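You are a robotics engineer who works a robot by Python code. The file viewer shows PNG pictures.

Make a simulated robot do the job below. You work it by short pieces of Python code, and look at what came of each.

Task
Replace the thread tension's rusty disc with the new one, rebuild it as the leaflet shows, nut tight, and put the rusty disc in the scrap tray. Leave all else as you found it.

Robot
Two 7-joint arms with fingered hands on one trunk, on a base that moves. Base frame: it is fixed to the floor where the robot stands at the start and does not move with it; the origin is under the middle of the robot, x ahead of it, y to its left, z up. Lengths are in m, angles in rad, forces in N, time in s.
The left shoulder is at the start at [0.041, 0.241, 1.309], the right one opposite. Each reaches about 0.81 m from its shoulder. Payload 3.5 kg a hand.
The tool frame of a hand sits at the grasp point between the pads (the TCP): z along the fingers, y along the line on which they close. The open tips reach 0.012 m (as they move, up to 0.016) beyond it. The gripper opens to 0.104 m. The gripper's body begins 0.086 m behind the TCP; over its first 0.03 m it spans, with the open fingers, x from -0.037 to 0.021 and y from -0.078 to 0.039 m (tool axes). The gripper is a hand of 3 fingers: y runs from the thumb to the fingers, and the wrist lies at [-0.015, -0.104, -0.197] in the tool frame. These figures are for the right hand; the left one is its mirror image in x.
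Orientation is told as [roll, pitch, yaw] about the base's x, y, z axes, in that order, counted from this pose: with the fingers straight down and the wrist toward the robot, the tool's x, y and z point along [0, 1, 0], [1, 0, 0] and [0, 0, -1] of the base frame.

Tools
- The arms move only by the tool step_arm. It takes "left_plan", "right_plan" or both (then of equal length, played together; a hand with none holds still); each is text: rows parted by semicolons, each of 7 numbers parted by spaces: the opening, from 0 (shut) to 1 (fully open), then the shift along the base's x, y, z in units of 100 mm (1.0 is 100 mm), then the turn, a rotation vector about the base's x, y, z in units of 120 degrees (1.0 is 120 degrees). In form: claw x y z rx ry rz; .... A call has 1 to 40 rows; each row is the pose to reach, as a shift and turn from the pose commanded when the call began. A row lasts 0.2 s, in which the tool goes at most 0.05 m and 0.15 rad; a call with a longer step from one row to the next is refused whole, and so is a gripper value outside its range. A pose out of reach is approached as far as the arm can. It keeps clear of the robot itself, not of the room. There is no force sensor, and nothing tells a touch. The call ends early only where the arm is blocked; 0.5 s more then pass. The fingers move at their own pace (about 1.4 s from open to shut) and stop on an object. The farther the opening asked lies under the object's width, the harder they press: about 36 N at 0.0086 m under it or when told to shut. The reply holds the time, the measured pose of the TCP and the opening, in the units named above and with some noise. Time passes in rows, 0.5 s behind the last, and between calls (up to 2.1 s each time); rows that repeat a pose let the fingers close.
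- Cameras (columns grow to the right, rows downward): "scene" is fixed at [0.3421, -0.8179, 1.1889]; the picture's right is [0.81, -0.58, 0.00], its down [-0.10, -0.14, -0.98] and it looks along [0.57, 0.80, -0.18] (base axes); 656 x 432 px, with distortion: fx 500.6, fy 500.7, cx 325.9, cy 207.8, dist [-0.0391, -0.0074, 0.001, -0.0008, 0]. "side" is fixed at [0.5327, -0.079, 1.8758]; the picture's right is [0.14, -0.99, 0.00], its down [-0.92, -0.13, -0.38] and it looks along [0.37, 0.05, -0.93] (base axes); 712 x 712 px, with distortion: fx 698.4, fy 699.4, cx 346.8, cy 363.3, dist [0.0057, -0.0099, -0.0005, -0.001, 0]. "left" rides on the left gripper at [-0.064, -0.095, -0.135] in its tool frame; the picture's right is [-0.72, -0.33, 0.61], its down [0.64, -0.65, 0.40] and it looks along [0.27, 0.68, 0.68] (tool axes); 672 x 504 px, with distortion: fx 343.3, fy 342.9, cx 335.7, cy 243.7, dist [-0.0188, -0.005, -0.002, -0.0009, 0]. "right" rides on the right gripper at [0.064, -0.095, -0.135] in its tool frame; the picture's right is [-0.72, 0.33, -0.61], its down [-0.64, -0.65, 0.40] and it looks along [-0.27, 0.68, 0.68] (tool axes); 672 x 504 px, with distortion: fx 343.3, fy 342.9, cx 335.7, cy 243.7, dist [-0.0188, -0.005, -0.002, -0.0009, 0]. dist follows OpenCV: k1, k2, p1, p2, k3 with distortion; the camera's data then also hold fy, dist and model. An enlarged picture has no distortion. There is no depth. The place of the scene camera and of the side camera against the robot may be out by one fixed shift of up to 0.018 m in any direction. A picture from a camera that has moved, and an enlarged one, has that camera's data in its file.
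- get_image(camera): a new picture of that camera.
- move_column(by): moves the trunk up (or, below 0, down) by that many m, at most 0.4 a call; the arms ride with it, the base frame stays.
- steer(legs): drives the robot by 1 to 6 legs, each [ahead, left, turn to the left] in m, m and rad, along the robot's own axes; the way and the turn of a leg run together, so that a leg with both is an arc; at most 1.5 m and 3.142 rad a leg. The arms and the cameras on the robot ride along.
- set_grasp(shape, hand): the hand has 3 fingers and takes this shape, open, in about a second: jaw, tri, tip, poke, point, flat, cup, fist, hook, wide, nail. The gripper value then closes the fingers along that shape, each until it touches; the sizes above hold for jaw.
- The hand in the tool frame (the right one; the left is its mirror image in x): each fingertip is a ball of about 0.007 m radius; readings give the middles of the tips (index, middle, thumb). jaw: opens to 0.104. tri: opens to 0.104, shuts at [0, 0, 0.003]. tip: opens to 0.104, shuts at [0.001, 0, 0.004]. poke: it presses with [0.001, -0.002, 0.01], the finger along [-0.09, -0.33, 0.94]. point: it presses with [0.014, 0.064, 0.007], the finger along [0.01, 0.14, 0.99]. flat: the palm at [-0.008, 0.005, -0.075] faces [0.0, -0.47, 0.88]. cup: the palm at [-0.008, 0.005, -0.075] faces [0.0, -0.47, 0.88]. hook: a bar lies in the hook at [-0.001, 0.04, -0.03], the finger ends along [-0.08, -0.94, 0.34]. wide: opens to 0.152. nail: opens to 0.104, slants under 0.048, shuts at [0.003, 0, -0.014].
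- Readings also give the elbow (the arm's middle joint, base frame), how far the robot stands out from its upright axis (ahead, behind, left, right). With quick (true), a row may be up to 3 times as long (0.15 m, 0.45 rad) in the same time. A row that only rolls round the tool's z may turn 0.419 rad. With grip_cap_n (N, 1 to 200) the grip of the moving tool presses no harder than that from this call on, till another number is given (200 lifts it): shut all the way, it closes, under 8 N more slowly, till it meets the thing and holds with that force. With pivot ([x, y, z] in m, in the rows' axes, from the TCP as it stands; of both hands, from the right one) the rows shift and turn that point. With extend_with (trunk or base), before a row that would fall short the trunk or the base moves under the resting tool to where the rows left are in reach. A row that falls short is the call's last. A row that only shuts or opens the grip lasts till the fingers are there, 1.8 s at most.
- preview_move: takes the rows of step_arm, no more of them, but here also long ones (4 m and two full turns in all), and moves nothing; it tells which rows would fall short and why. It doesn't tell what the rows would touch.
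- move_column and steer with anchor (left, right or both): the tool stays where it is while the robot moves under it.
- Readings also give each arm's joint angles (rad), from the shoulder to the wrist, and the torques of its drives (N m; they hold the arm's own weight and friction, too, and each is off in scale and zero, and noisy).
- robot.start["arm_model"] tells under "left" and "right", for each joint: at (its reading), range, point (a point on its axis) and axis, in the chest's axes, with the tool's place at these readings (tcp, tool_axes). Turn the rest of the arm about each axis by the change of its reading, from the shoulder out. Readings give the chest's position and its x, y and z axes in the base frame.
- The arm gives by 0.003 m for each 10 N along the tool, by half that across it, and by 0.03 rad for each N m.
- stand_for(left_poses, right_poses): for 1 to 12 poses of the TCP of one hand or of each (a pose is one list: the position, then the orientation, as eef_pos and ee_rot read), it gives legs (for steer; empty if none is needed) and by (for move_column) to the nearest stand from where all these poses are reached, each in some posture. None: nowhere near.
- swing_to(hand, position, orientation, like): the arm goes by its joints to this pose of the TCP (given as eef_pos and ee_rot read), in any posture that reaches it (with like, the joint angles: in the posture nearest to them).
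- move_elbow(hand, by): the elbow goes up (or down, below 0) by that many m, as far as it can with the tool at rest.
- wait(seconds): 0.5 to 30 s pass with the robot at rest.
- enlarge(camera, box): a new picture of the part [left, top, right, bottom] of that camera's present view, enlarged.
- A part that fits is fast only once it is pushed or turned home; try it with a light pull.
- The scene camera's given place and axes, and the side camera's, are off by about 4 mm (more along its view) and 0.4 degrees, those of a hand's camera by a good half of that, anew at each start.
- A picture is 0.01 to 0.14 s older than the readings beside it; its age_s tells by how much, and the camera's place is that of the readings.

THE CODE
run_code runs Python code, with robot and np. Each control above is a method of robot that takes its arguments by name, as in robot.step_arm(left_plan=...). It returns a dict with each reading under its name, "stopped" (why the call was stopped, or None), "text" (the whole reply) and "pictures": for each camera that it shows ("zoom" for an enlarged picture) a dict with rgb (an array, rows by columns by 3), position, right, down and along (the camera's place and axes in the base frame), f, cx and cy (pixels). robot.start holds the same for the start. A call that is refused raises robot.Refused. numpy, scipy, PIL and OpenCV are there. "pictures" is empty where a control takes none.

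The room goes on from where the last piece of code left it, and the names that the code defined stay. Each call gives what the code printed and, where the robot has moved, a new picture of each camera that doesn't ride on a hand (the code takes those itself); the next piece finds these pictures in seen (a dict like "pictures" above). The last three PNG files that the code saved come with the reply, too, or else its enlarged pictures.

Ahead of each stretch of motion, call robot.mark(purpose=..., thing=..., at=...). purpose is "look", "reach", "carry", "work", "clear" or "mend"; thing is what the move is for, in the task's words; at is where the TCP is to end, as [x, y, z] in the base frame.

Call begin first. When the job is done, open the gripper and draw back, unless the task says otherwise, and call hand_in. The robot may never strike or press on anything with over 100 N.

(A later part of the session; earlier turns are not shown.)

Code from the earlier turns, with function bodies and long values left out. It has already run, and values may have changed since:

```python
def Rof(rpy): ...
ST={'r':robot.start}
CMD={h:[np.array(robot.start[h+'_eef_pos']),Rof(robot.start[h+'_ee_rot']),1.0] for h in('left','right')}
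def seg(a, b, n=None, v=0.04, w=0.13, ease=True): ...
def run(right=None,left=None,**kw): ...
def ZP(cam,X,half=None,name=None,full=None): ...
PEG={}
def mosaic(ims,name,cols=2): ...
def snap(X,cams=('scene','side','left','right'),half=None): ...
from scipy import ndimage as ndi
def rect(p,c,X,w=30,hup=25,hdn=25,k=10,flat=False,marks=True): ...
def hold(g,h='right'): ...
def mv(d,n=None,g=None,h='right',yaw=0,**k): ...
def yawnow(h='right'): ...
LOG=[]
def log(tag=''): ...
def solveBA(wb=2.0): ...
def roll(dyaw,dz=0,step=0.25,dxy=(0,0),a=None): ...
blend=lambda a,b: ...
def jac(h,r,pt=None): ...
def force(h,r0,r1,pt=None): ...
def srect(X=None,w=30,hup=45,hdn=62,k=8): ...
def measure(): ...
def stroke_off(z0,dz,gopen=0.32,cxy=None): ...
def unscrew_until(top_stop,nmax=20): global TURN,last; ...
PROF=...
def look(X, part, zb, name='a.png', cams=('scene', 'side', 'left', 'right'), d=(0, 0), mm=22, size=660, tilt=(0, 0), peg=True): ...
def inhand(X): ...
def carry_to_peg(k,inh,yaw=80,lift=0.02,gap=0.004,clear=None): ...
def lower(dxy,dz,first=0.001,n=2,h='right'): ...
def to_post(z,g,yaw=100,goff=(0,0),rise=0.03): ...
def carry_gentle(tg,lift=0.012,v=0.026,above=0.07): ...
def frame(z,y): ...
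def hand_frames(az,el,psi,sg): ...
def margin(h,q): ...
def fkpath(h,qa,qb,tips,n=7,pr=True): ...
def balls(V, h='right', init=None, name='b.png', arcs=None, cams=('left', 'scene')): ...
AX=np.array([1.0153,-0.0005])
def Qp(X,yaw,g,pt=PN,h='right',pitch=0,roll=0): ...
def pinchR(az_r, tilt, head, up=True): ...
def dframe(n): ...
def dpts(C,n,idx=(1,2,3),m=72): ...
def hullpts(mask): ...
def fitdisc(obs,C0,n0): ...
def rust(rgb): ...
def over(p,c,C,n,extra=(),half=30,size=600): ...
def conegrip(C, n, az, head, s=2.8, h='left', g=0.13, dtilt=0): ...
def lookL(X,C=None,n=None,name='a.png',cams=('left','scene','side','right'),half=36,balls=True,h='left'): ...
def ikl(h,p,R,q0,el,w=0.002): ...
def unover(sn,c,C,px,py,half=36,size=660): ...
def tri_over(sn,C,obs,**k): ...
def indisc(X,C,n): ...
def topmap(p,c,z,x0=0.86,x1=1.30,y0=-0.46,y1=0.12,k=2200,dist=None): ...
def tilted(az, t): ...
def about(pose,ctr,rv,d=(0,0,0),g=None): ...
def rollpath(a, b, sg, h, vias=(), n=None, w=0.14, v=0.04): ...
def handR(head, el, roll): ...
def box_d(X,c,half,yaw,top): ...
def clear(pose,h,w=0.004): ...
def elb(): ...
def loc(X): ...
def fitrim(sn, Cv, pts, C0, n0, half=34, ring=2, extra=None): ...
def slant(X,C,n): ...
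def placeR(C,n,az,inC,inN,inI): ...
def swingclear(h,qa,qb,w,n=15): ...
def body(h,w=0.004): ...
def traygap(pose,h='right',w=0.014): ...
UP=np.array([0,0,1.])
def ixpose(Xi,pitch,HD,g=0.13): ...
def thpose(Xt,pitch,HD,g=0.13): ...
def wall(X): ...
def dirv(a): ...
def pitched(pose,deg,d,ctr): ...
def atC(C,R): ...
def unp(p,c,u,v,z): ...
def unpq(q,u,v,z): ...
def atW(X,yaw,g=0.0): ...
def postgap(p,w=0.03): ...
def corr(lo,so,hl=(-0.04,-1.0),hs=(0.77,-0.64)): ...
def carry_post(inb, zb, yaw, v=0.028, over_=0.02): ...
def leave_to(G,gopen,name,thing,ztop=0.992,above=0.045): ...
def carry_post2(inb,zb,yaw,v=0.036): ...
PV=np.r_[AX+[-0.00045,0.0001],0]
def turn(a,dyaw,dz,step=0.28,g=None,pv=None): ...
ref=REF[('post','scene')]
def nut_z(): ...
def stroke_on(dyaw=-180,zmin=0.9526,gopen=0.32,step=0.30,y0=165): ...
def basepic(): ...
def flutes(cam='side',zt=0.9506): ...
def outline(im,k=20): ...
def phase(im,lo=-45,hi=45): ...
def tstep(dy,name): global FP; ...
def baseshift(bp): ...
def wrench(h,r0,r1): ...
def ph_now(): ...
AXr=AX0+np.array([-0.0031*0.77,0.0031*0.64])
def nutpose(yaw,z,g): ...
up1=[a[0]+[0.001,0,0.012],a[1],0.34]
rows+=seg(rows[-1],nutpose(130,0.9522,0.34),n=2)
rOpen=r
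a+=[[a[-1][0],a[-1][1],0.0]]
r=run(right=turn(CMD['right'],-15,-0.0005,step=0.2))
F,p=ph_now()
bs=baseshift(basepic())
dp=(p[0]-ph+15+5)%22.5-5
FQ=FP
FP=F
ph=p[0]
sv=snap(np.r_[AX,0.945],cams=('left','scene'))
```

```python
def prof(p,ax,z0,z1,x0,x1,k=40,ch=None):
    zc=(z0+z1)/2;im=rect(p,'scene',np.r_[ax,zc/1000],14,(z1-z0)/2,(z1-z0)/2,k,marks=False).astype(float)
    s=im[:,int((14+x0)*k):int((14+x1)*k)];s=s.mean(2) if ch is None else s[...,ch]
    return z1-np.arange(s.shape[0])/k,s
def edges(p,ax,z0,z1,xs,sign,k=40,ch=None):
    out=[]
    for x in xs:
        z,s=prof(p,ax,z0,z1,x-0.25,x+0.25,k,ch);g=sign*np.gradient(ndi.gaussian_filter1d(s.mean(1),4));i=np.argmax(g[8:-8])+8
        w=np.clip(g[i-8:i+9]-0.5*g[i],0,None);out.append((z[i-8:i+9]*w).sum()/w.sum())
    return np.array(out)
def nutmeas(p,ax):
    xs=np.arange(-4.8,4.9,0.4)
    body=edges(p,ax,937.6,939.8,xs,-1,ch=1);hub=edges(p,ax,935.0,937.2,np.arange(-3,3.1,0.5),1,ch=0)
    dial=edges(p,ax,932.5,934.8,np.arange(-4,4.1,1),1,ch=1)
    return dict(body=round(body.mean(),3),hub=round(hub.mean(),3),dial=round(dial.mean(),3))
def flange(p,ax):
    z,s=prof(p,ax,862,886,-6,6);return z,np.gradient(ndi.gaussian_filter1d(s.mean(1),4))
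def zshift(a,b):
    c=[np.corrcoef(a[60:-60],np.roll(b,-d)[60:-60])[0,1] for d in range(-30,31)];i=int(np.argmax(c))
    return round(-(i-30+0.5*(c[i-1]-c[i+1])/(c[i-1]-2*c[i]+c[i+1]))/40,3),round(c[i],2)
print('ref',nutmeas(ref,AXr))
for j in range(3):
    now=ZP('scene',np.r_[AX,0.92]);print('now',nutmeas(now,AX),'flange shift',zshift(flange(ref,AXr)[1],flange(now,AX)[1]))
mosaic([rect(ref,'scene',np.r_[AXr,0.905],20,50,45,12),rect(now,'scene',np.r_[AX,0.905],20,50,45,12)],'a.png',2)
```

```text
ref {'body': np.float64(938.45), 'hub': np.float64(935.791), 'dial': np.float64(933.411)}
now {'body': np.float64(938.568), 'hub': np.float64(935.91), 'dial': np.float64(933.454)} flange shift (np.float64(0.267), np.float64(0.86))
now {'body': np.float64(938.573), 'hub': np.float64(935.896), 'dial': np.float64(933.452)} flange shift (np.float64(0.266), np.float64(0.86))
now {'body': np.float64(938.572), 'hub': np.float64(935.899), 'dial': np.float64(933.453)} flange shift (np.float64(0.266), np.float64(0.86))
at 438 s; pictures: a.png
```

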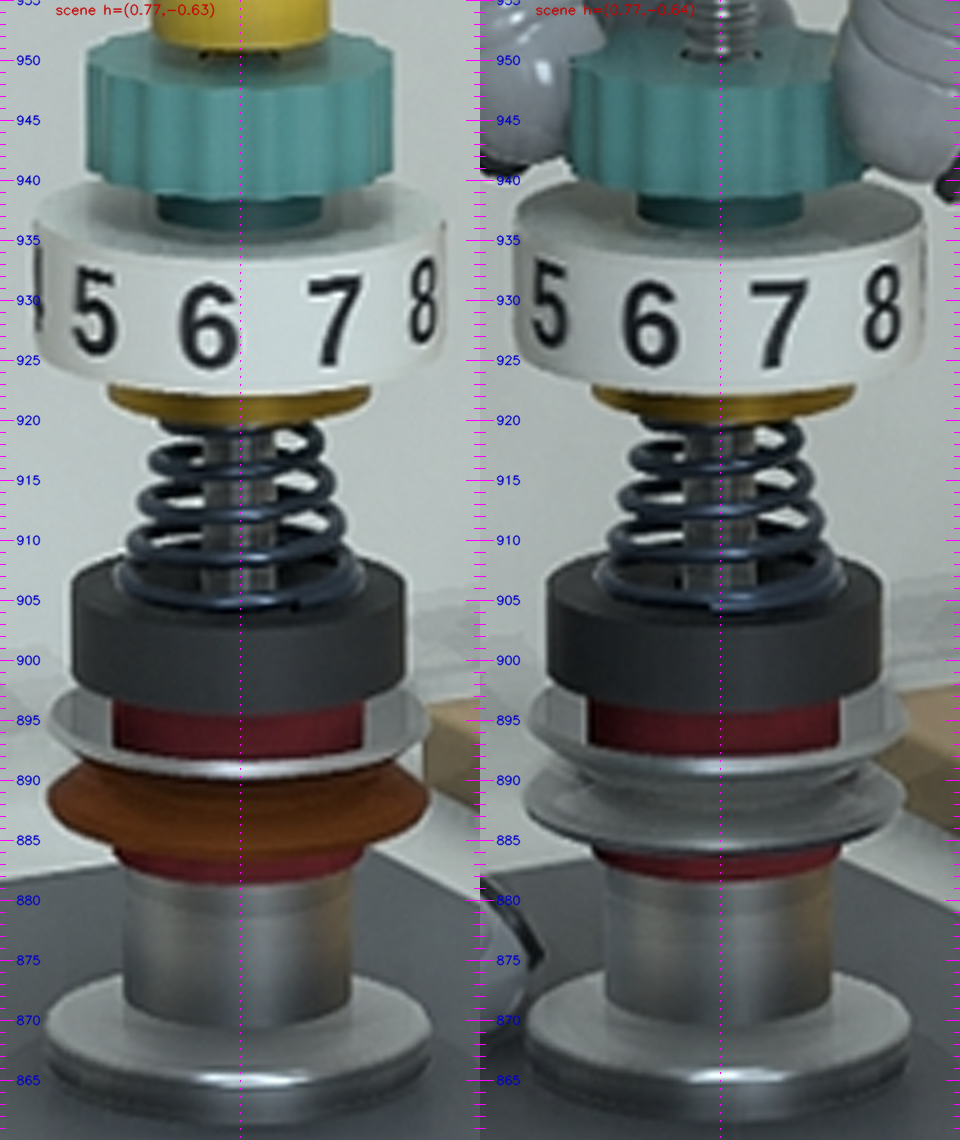

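```python
def fl2(p,ax):
    a=edges(p,ax,868.2,870.6,np.arange(-3,3.1,0.5),1)           # collar foot, front
    b=edges(p,ax,861.8,863.8,np.arange(-6,6.1,0.5),-1)          # flange front, lower edge of the shine
    c=edges(p,ax,871.0,874.5,np.r_[-13:-10.4:0.5,10.5:13.1:0.5],1)  # flange back edge against the base
    return np.round([a.mean(),b.mean(),c.mean()],3)
print(fl2(ref,AXr),fl2(now,AX))
def p2(p,ax,z0,z1,x0,x1):
    z,s=prof(p,ax,z0,z1,x0,x1);return np.gradient(ndi.gaussian_filter1d(s.mean(1),4))
for nm,a in dict(flange=(859,875,-5,5),flL=(861,877,-13,-10),flR=(861,877,10,13),collar=(876,886,-5,5),nuttop=(944,951.4,-5,5),nutlow=(933.2,941.5,-4.8,4.8)).items():
    print(nm,zshift(p2(ref,AXr,*a),p2(now,AX,*a)))
```

```text
[868.928 863.383 873.163] [868.991 862.924 873.429]
flange (np.float64(0.301), np.float64(0.97))
flL (np.float64(0.282), np.float64(0.98))
flR (np.float64(0.244), np.float64(0.98))
collar (np.float64(0.179), np.float64(0.74))
nuttop (np.float64(-0.09), np.float64(0.68))
nutlow (np.float64(0.113), np.float64(0.98))
at 438 s; pictures: none, as the robot has not moved
```

```python
rT=ST['r'];print(np.round(jac('right',rT,None),3))
rs=[robot.get_image(camera='side') for _ in range(1)]
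print([k for k in rs[0].keys()])
r=run(right=hold(0.33));log('open')
print(wrench('right',r,rT))
F,p=ph_now();print(p,phase(F,-45,45));FP=F
now=ZP('scene',np.r_[AX,0.92]);print(nutmeas(now,AX),zshift(p2(ref,AXr,859,875,-5,5),p2(now,AX,859,875,-5,5)))
for l in LOG:
    if l[0].startswith(('stroke','turn','t','grip2','open')) and l[4]['clock']>360: print(l[0],round(l[2]),l[4]['right_joint torques'])
```

```text
[[ 0.339  0.388  0.098 -0.418 -0.158  0.059 -0.036]
 [ 0.112 -0.383  0.283  0.082  0.028  0.197  0.006]
 [ 0.417 -0.057  0.382  0.072  0.04   0.092  0.009]
 [ 0.315 -0.212  0.976  0.216  0.092  0.954 -0.101]
 [-0.949 -0.07  -0.057  0.273  0.95  -0.17   0.596]
 [-0.    -0.975 -0.208  0.938 -0.298 -0.248 -0.797]]
['stopped', 'text', 'taken', 'pictures']
open t=439.8 pos [1.015, -0.0022, 0.9528] yaw 100.2 meas-cmd [ 0.5 -0.7  2. ] rot [-2.  2.  4.] w 35.7 tips [[8.3, 24.6, 4.4], [-8.8, 25.3, 3.9], [-0.3, -26.2, 3.3]] tq [13.89, 0.57, 5.54, 1.02, 0.31, 0.64, -0.01]
(array([ 5.21, -1.11,  1.95,  0.16,  0.04,  0.04]), array([1.  , 1.31, 1.05, 0.23, 0.25, 0.19]))
(np.float64(4.3), np.float64(0.311)) (np.float64(4.3), np.float64(0.31))
{'body': np.float64(938.574), 'hub': np.float64(935.85), 'dial': np.float64(933.446)} (np.float64(0.296), np.float64(0.97))
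stroke1 -15 [12.67, -4.91, 4.51, 4.19, -0.75, 0.9, 0.23]
stroke2 -15 [13.64, -3.71, 4.43, 3.48, -0.6, 0.45, 0.11]
stroke3 -15 [11.57, -3.44, 4.61, 3.21, -0.18, 0.25, 0.05]
stroke4 -15 [12.04, -2.9, 3.83, 2.72, 0.0, 0.1, -0.03]
stroke5 -15 [12.23, -4.05, 4.98, 3.36, -0.43, 0.64, 0.15]
stroke6 -15 [13.71, -3.13, 5.03, 2.85, -0.78, 0.45, 0.2]
stroke7 -15 [13.49, -3.38, 5.44, 3.02, -0.94, 0.64, 0.22]
stroke8 -15 [6.44, -2.11, 1.07, 1.6, 1.18, 0.77, -0.02]
open 100 [14.23, 0.8, 5.52, 1.58, 0.24, 0.59, 0.04]
grip25 100 [14.27, 0.76, 5.65, 0.35, -0.13, 0.92, -0.13]
t10 90 [15.18, -1.05, 7.02, 0.65, -0.18, 1.74, 0.02]
t25 75 [13.22, -0.53, 6.16, 1.28, -0.41, 1.09, 0.1]
t 60 [11.22, -1.42, 4.77, 2.19, 0.33, 1.5, 0.2]
open 60 [12.31, 0.18, 5.54, 2.12, -0.26, 0.6, 0.04]
grip20 135 [13.47, -1.38, 4.29, 1.96, 0.91, 0.43, 0.03]
t 120 [10.77, 0.27, 2.5, -0.01, -0.21, 0.35, -0.11]
t 108 [11.74, 1.21, 3.39, 1.22, 0.1, 0.02, 0.01]
open 108 [7.79, 2.27, -0.93, 0.94, -0.04, -1.38, 0.15]
grip22 130 [14.88, -0.64, 5.31, 1.52, 0.77, 0.41, -0.02]
t 115 [11.98, -1.65, 4.48, 2.24, 0.83, 0.56, 0.02]
t 100 [11.88, -2.0, 4.2, 3.02, 1.04, 0.23, 0.2]
open 100 [13.89, 0.57, 5.54, 1.02, 0.31, 0.64, -0.01]
at 440 s; pictures: scene, side, 1271_zoom.png, 1272_zoom.png
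```

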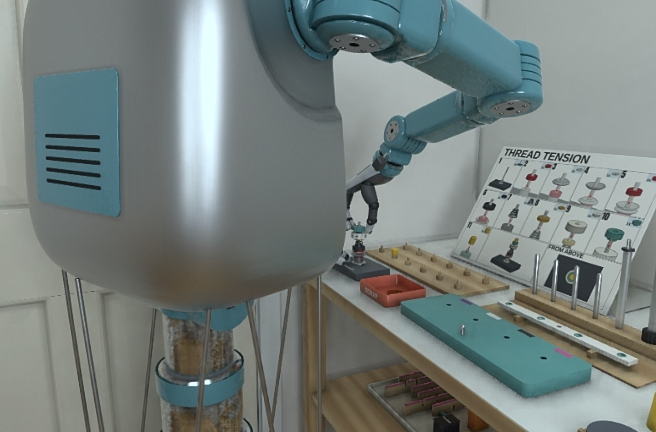

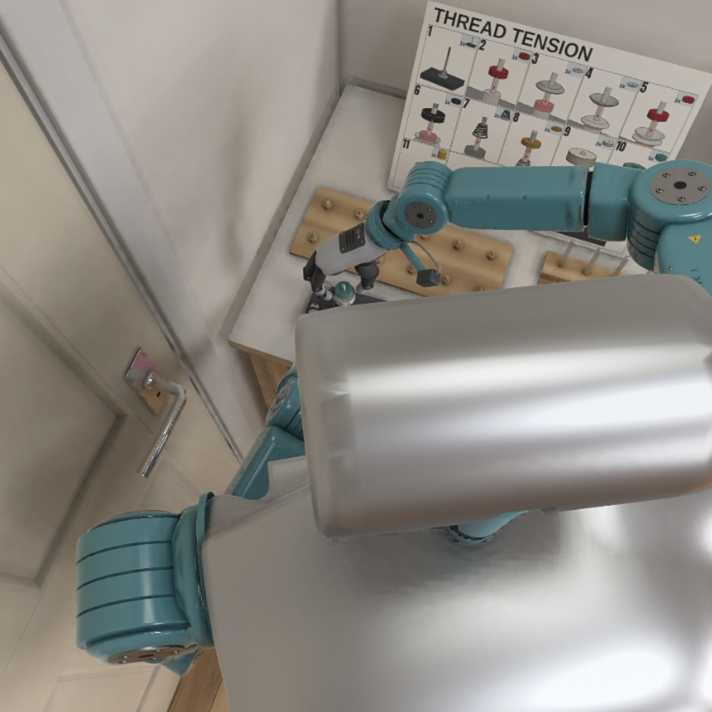

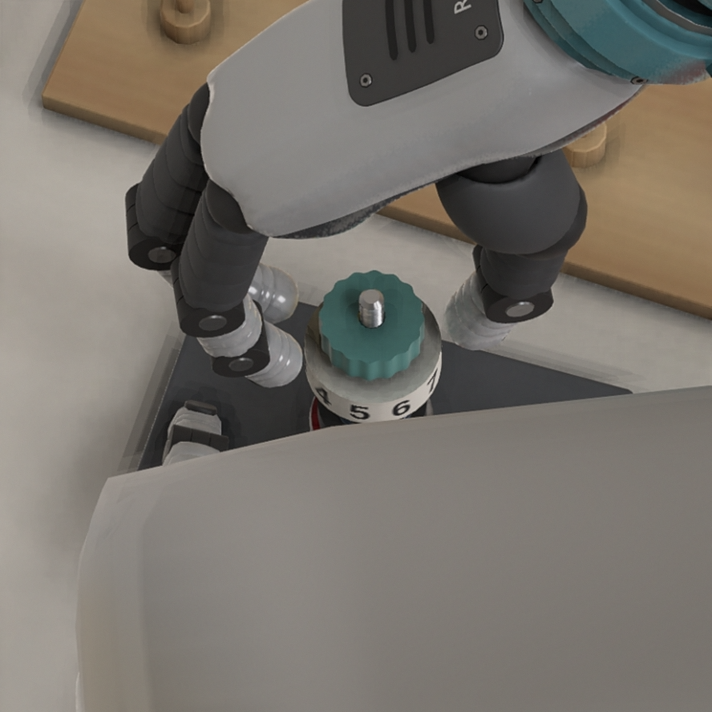

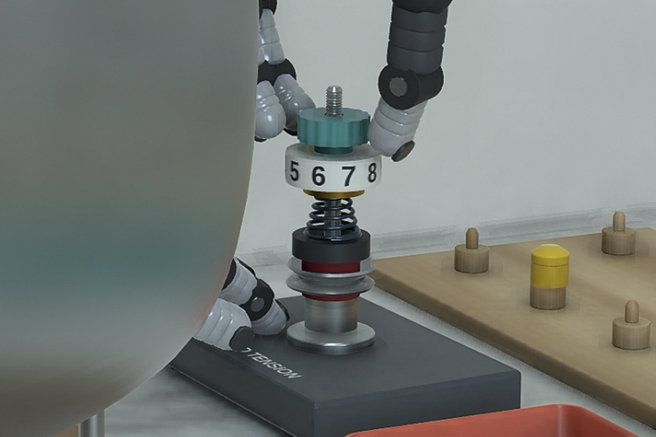

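```python
rOpen=ST['r'];ph=4.3
a=mv([-0.0016,-0.0002,0.0],n=1);a+=[[a[-1][0],a[-1][1],0.0]]
r=run(right=a,grip_cap_n=18);log('grip18');F,p=ph_now();print(p)
def ph_left():
    # flutes as seen by the right hand camera and the side camera
    return flutes(),flutes('right')
ims=[F];ph=p[0]
for i in range(2):
    r=run(right=turn(CMD['right'],-13,-0.0003,step=0.2));log('t')
    F=flutes();p=phase(F,-50,12);bs=baseshift(basepic());dp=(p[0]-ph+13+5)%22.5-5
    print('   phase',p,'lag',round(dp,1),'base',bs,'wrench',wrench('right',rOpen,r)[0]);ims.append(F);ph=p[0]
sv=snap(np.r_[AX,0.945],cams=('left',))
mosaic(ims+[rect(sv['left'],'left',np.r_[AX,0.943],30,18,16,12)],'a.png',2)
```

```text
grip18 t=441.3 pos [1.0126, -0.0008, 0.9515] yaw 100.2 meas-cmd [-0.3  0.9  0.7] rot [-3. -1.  3.] w 19.2 tips [[8.4, 13.9, 3.9], [-7.7, 14.4, 3.2], [-0.1, -19.2, 3.3]] tq [13.5, 1.42, 5.17, 0.82, 0.22, 0.44, -0.05]
(np.float64(4.4), np.float64(0.305))
t t=442.5 pos [1.0121, -0.0005, 0.9509] yaw 87.1 meas-cmd [-0.6  0.7  0.4] rot [0. 0. 2.] w 18.8 tips [[9.0, 13.0, 3.9], [-9.3, 14.8, 4.0], [-1.7, -19.0, 2.0]] tq [13.24, 1.73, 5.15, -0.27, -0.01, 0.46, -0.07]
   phase (np.float64(0.5), np.float64(0.296)) lag 9.1 base [(0.0, 0.0), (0.0, 0.0), (0.0, 0.0)] wrench [-2.6  -0.47  2.74 -0.06 -0.07  0.03]
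t t=443.6 pos [1.0131, -0.0021, 0.9513] yaw 74.1 meas-cmd [ 0.5 -1.4  1.1] rot [ 1. -4.  1.] w 15.4 tips [[8.9, 10.3, 2.3], [-8.9, 13.3, 3.7], [2.1, -14.6, 1.7]] tq [12.06, 0.54, 3.83, 0.31, -0.09, 0.37, -0.06]
   phase (np.float64(-7.3), np.float64(0.289)) lag 5.2 base [(0.0, 0.0), (0.0, 0.0), (0.0, 0.0)] wrench [-1.19 -2.77  6.83 -0.05  0.27  0.13]
at 444 s; pictures: scene, side, a.png
```

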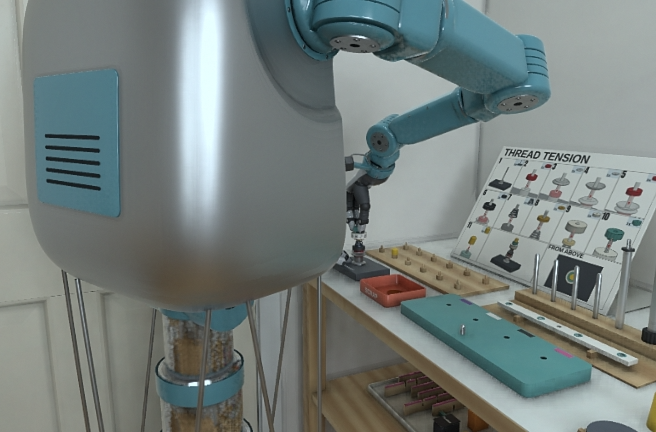

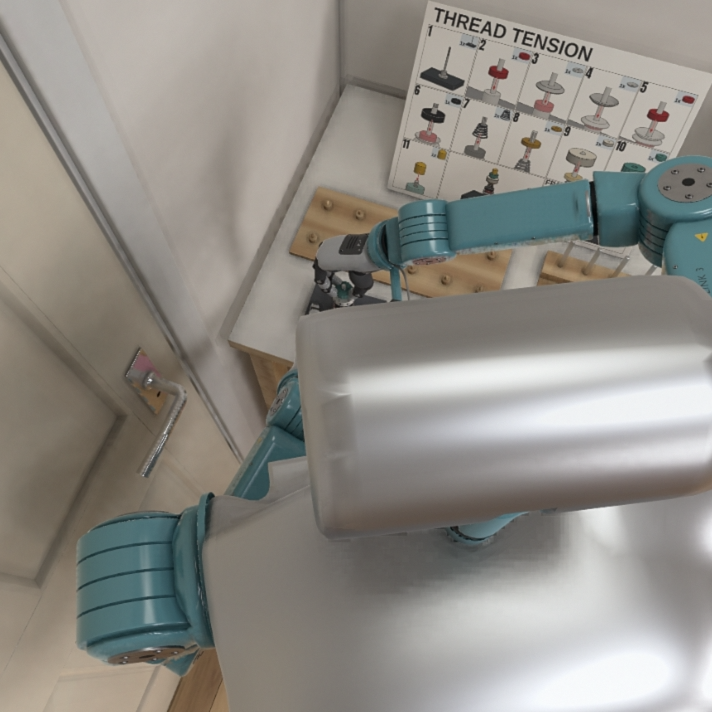

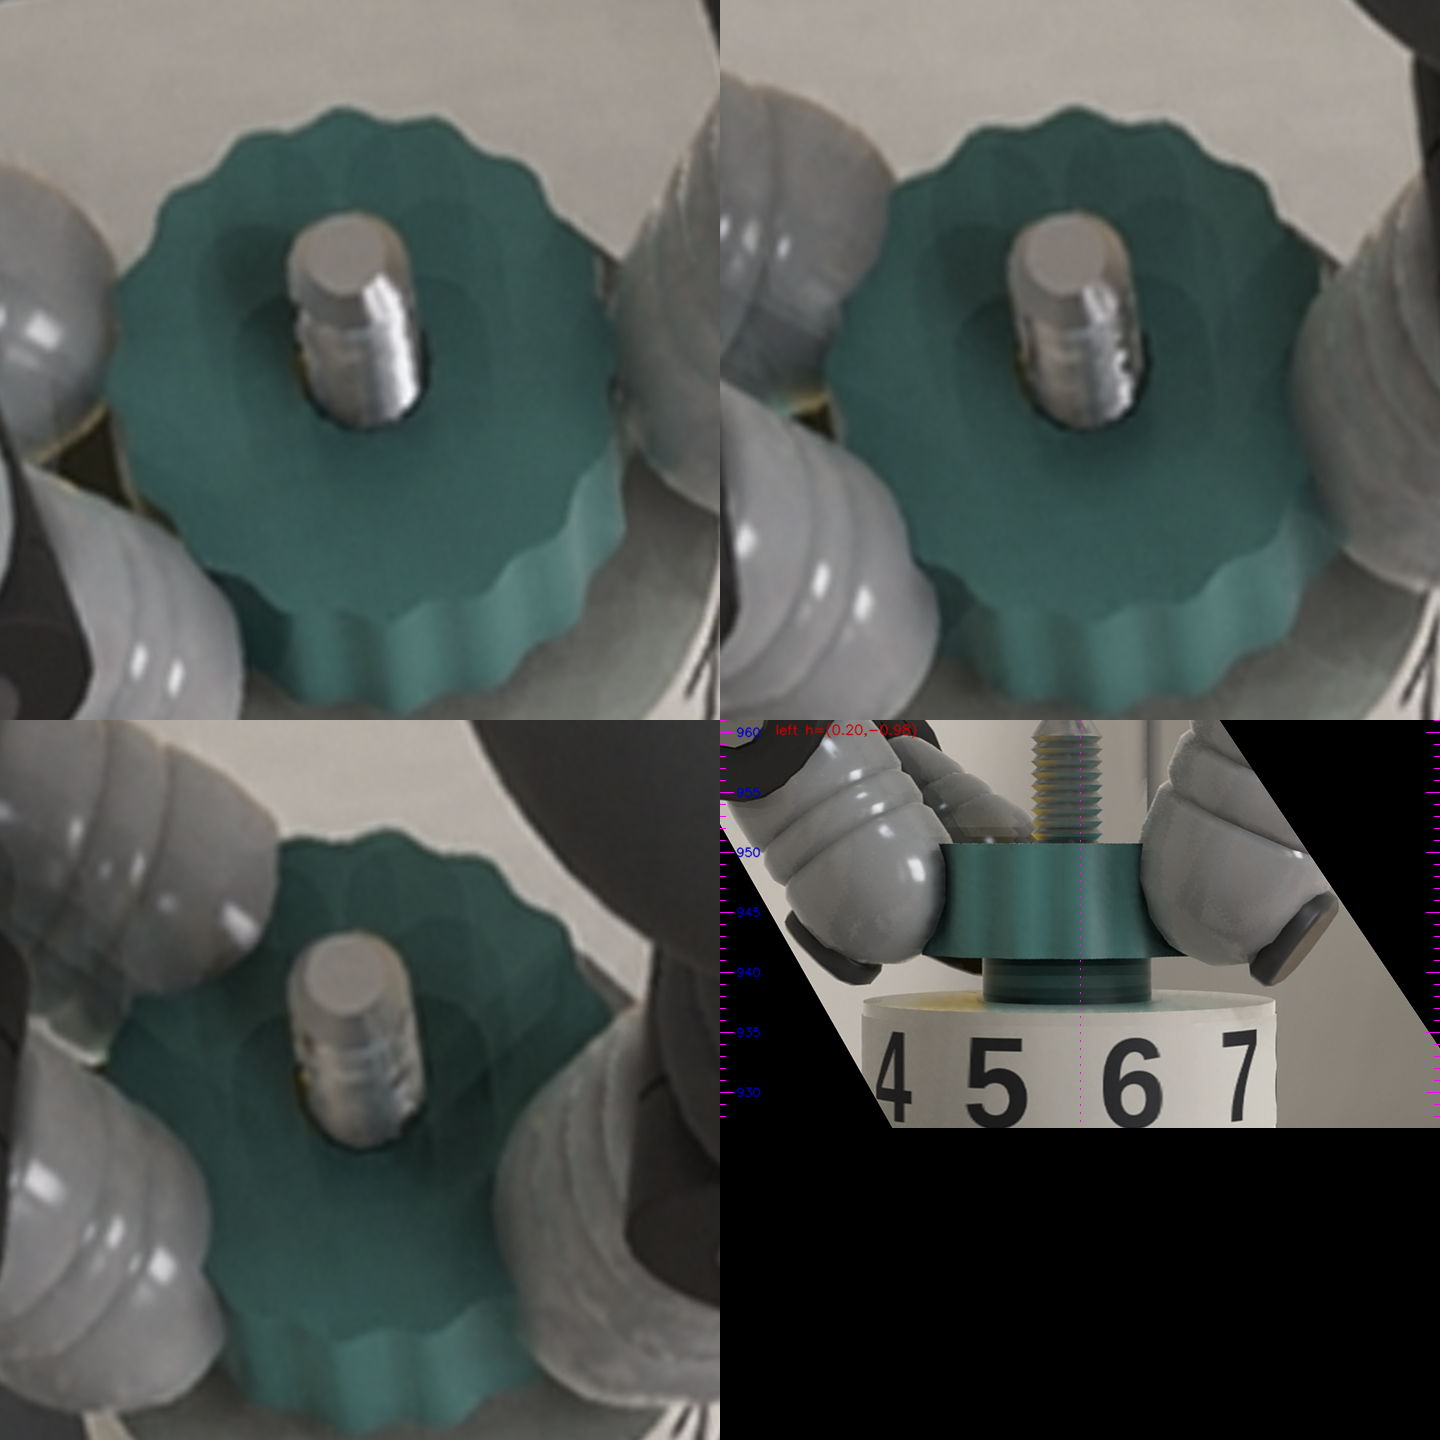

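```python
robot.mark(purpose='clear',thing='nut',at=[float(x) for x in CMD['right'][0]])
r=run(right=hold(0.33));log('open')
F=flutes();print(phase(F,-45,30))
now=ZP('scene',np.r_[AX,0.92]);print(nutmeas(now,AX),zshift(p2(ref,AXr,859,875,-5,5),p2(now,AX,859,875,-5,5)))
n2=PEG['n2']
s2=snap(np.r_[n2[:2],0.872],cams=('scene','side','left'))
mosaic([F,rect(s2['scene'],'scene',np.r_[n2[:2],0.872],20,16,16,16),rect(s2['side'],'side',np.r_[n2[:2],0.8795],20,20,20,16,flat=True),rect(s2['left'],'left',np.r_[n2[:2],0.872],20,16,16,16)],'a.png',2)
print(PROF['cap'])
```

```text
open t=444.9 pos [1.0134, -0.002, 0.9509] yaw 74.1 meas-cmd [ 0.8 -1.3  0.7] rot [ 1. -4.  1.] w 32.2 tips [[8.4, 23.7, 4.1], [-8.6, 23.8, 4.6], [-0.5, -24.9, 3.4]] tq [13.63, 0.02, 5.59, 1.02, 0.0, 0.65, -0.01]
(np.float64(-7.0), np.float64(0.306))
{'body': np.float64(938.58), 'hub': np.float64(935.939), 'dial': np.float64(933.424)} (np.float64(0.264), np.float64(0.96))
[(0.004, 0.0146), (0.0075, 0.0123), (0.0075, 0.0), (0.0075, 0.009)]
at 445 s; pictures: scene, side, a.png
```

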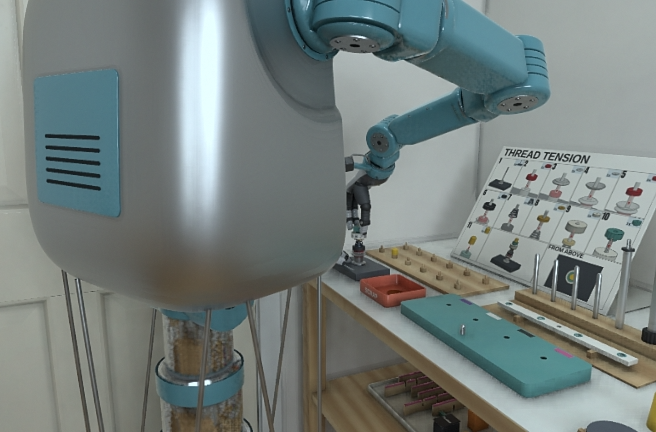

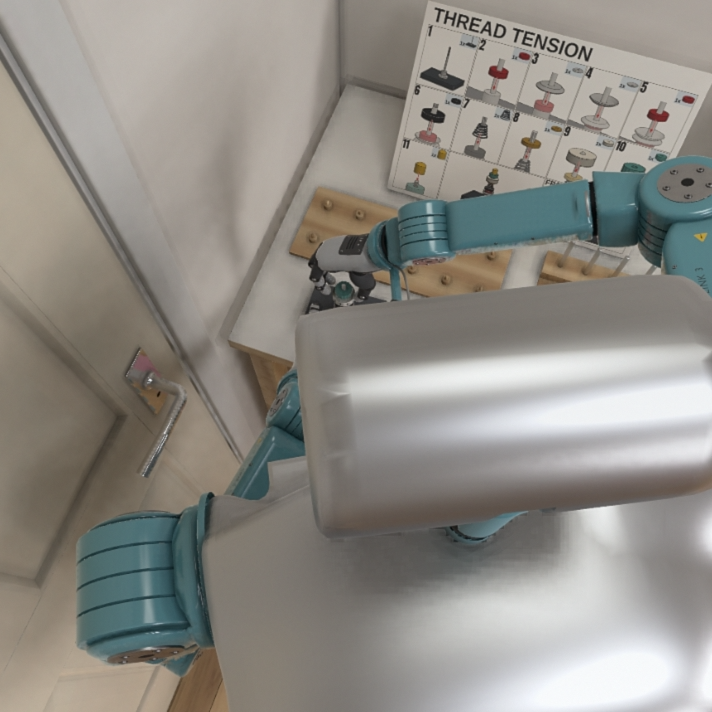

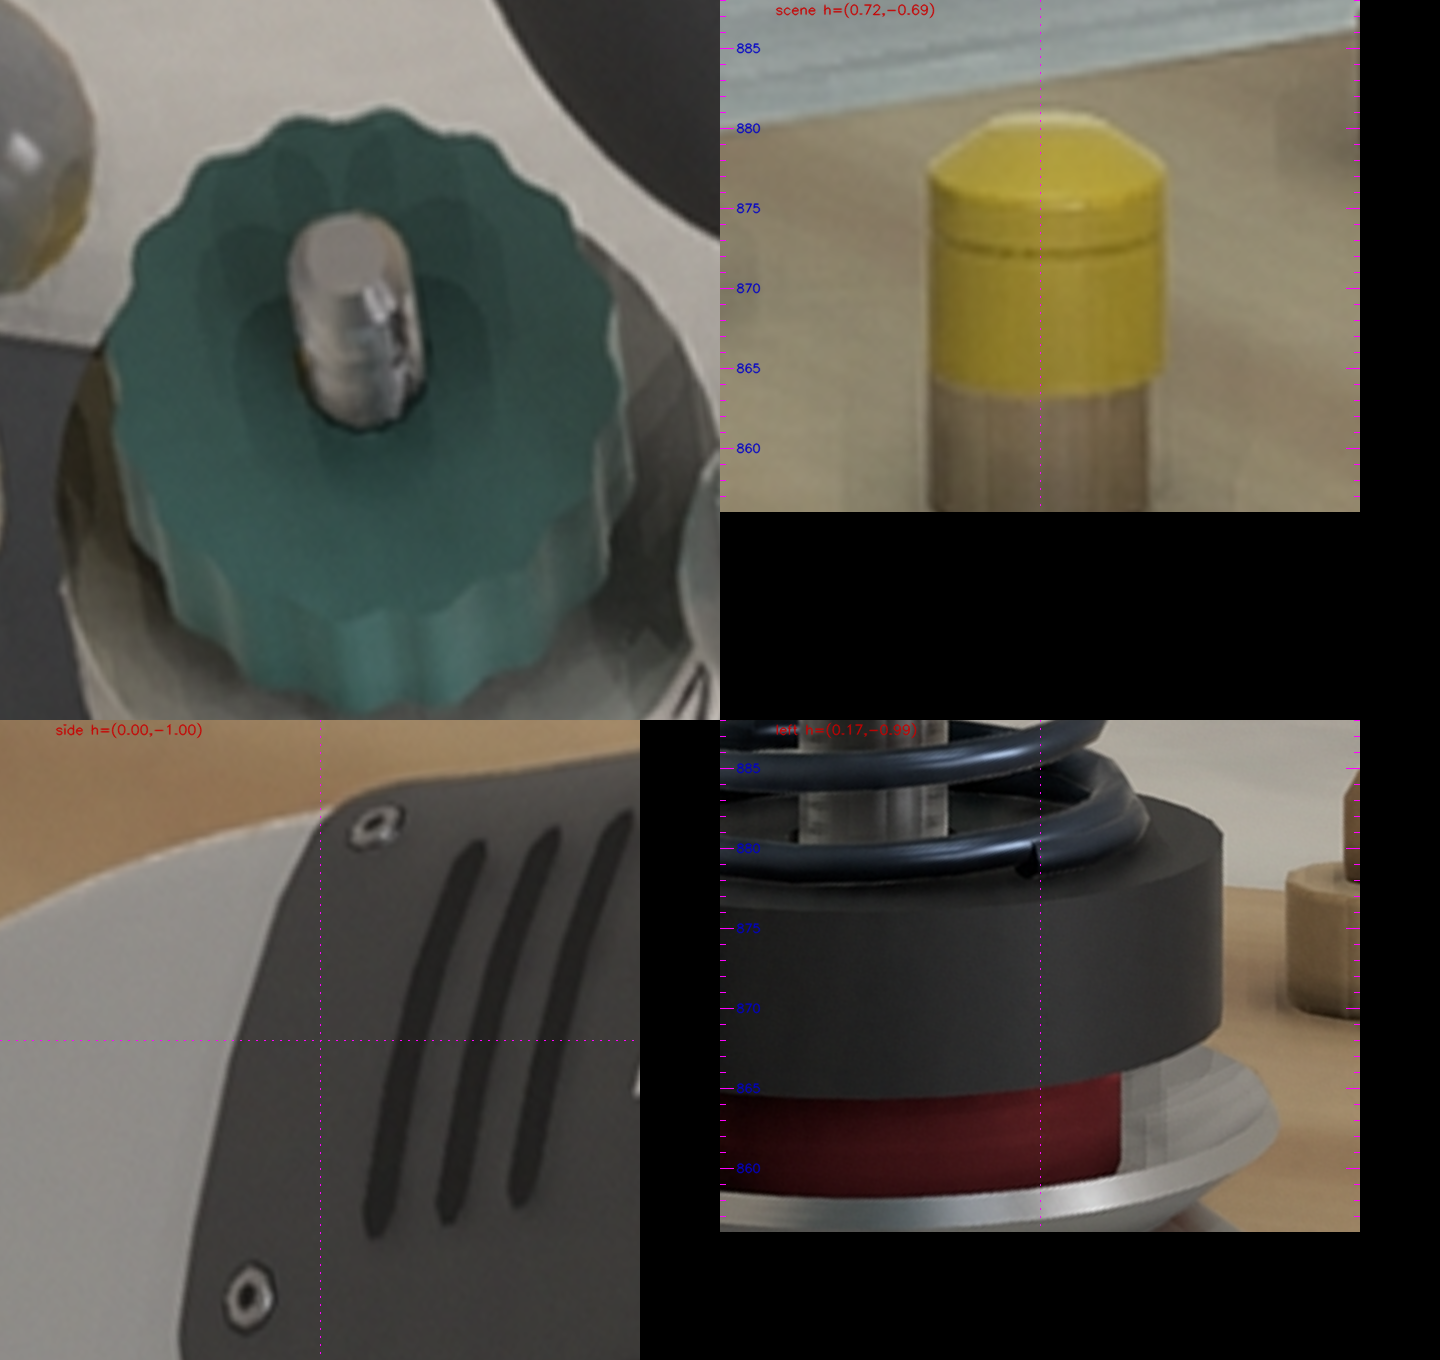

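```python
robot.mark(purpose='work',thing='nut (last firm turn)',at=[float(x) for x in CMD['right'][0]])
a=turn(CMD['right'],115-yawnow(),0.9507-CMD['right'][0][2],step=0.3)
r=run(right=a);rOpen=r
r=run(right=hold(0.0),grip_cap_n=28);log('grip28');F=flutes();p=phase(F,-30,40);print(p);ph=p[0];ims=[F];tot=0
for i in range(3):
    r=run(right=turn(CMD['right'],-13,-0.0004,step=0.2));log('t')
    F=flutes();y=yawnow();p=phase(F,max(y-138,-55),y-72);bs=baseshift(basepic());d=(p[0]-ph-4)%22.5-22.5+4;tot+=d
    print('   phase',p,'turned',round(d,1),'base',bs,'wrench',wrench('right',rOpen,r)[0]);ims.append(F);ph=p[0]
    if max(abs(b[0]) for b in bs)>0.6 or (np.array(r['right_eef_pos'])-CMD['right'][0])[2]>0.0045 or r['right_fingertips'][2][0]<-0.004: break
mosaic(ims,'a.png',2)
```

```text
grip28 t=447.3 pos [1.0136, -0.003, 0.9518] yaw 114.6 meas-cmd [ 0.3 -0.9  1.1] rot [ 4.  4. -7.] w 17.5 tips [[9.5, 15.0, 3.9], [-8.8, 16.1, 4.3], [1.4, -14.7, 2.3]] tq [12.93, -0.98, 4.88, 1.41, 0.46, 1.14, -0.08]
(np.float64(-6.6), np.float64(0.305))
t t=448.4 pos [1.0137, -0.0046, 0.9518] yaw 102.0 meas-cmd [ 0.7 -2.9  1.5] rot [-1. -1. -0.] w 13.5 tips [[9.3, 11.6, 2.8], [-8.5, 13.5, 3.0], [-2.6, -13.3, 2.0]] tq [12.38, -1.35, 4.91, 2.02, 0.62, 0.9, 0.08]
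   phase (np.float64(-9.0), np.float64(0.304)) turned -2.4 base [(0.0, 0.0), (0.0, 0.0), (0.0, 0.0)] wrench [ 1.61 -3.17  3.84 -0.24 -0.02  0.01]
t t=449.6 pos [1.0131, -0.0034, 0.951] yaw 88.9 meas-cmd [ 0.4 -2.1  1.1] rot [-3.  0. -1.] w 10.8 tips [[9.0, 10.4, 3.0], [-9.0, 11.2, 3.8], [-6.7, -12.2, 0.8]] tq [12.89, -1.27, 4.93, 1.63, 0.28, 1.0, 0.13]
   phase (np.float64(-6.1), np.float64(0.477)) turned 2.9 base [(0.0, 0.0), (0.0, 0.0), (0.0, 0.0)] wrench [ 0.67 -4.07  4.5  -0.18  0.14  0.11]
at 450 s; pictures: scene, side, a.png
```

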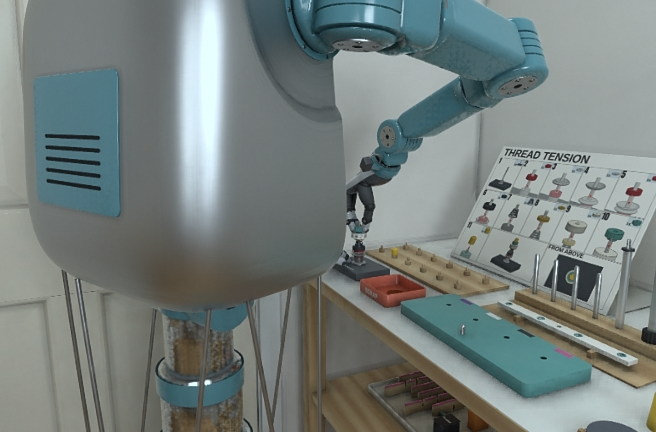

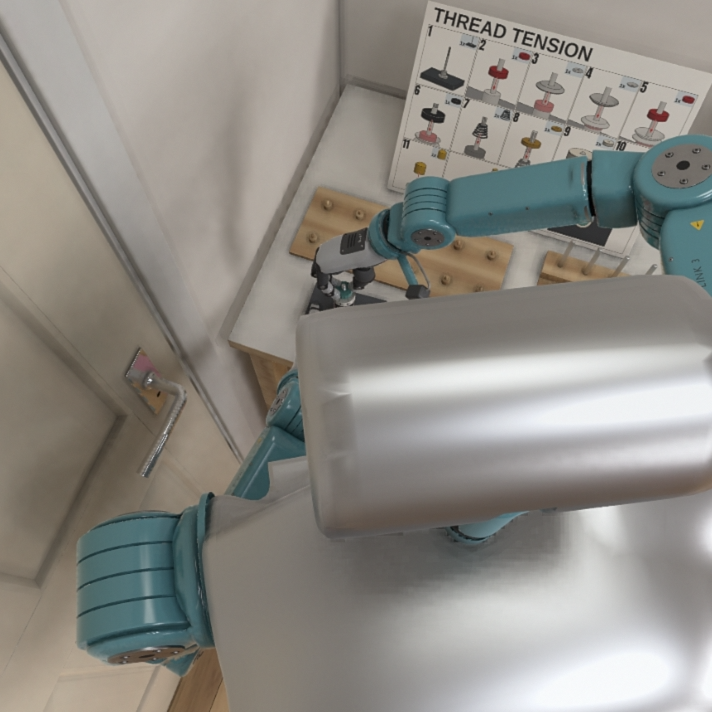

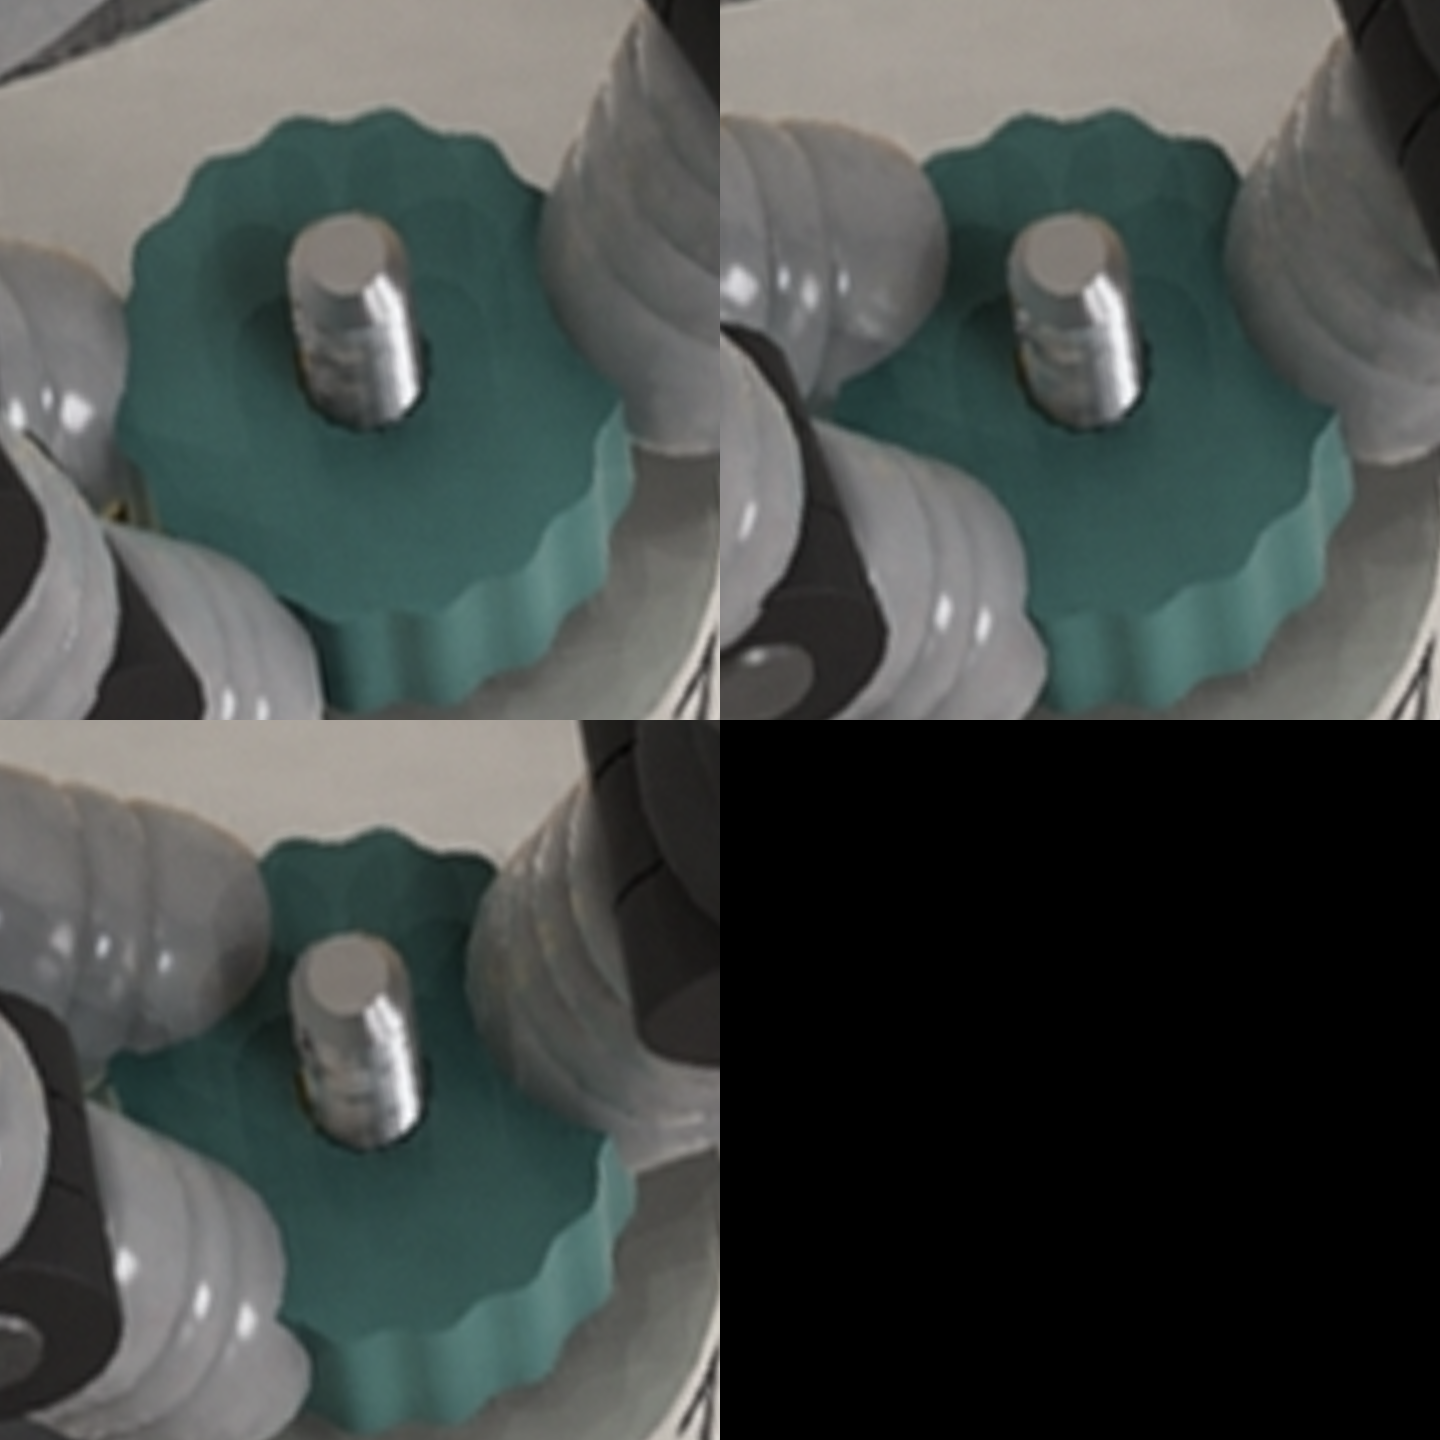

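```python
robot.mark(purpose='clear',thing='nut',at=[float(x) for x in CMD['right'][0]])
a=CMD['right']
r=run(right=[[a[0]+UP*0.001,a[1],0.34]]);log('open')
F=flutes();print(phase(F,-40,35))
now=ZP('scene',np.r_[AX,0.92]);print(nutmeas(now,AX),zshift(p2(ref,AXr,859,875,-5,5),p2(now,AX,859,875,-5,5)))
sv=snap(np.r_[AX,0.945],cams=('left',))
mosaic([F,rect(sv['left'],'left',np.r_[AX,0.943],30,18,16,12)],'a.png',2)
```

```text
open t=450.5 pos [1.0127, -0.0018, 0.9502] yaw 88.9 meas-cmd [-0.  -0.5 -0.7] rot [-5.  0. -1.] w 18.5 tips [[9.0, 13.4, 3.1], [-9.1, 14.0, 2.7], [-7.5, -16.0, 1.8]] tq [13.57, -0.26, 5.57, 1.2, 0.21, 0.73, 0.08]
(np.float64(-6.1), np.float64(0.292))
{'body': np.float64(938.525), 'hub': np.float64(935.839), 'dial': np.float64(933.39)} (np.float64(0.273), np.float64(0.96))
at 451 s; pictures: scene, side, a.png
```

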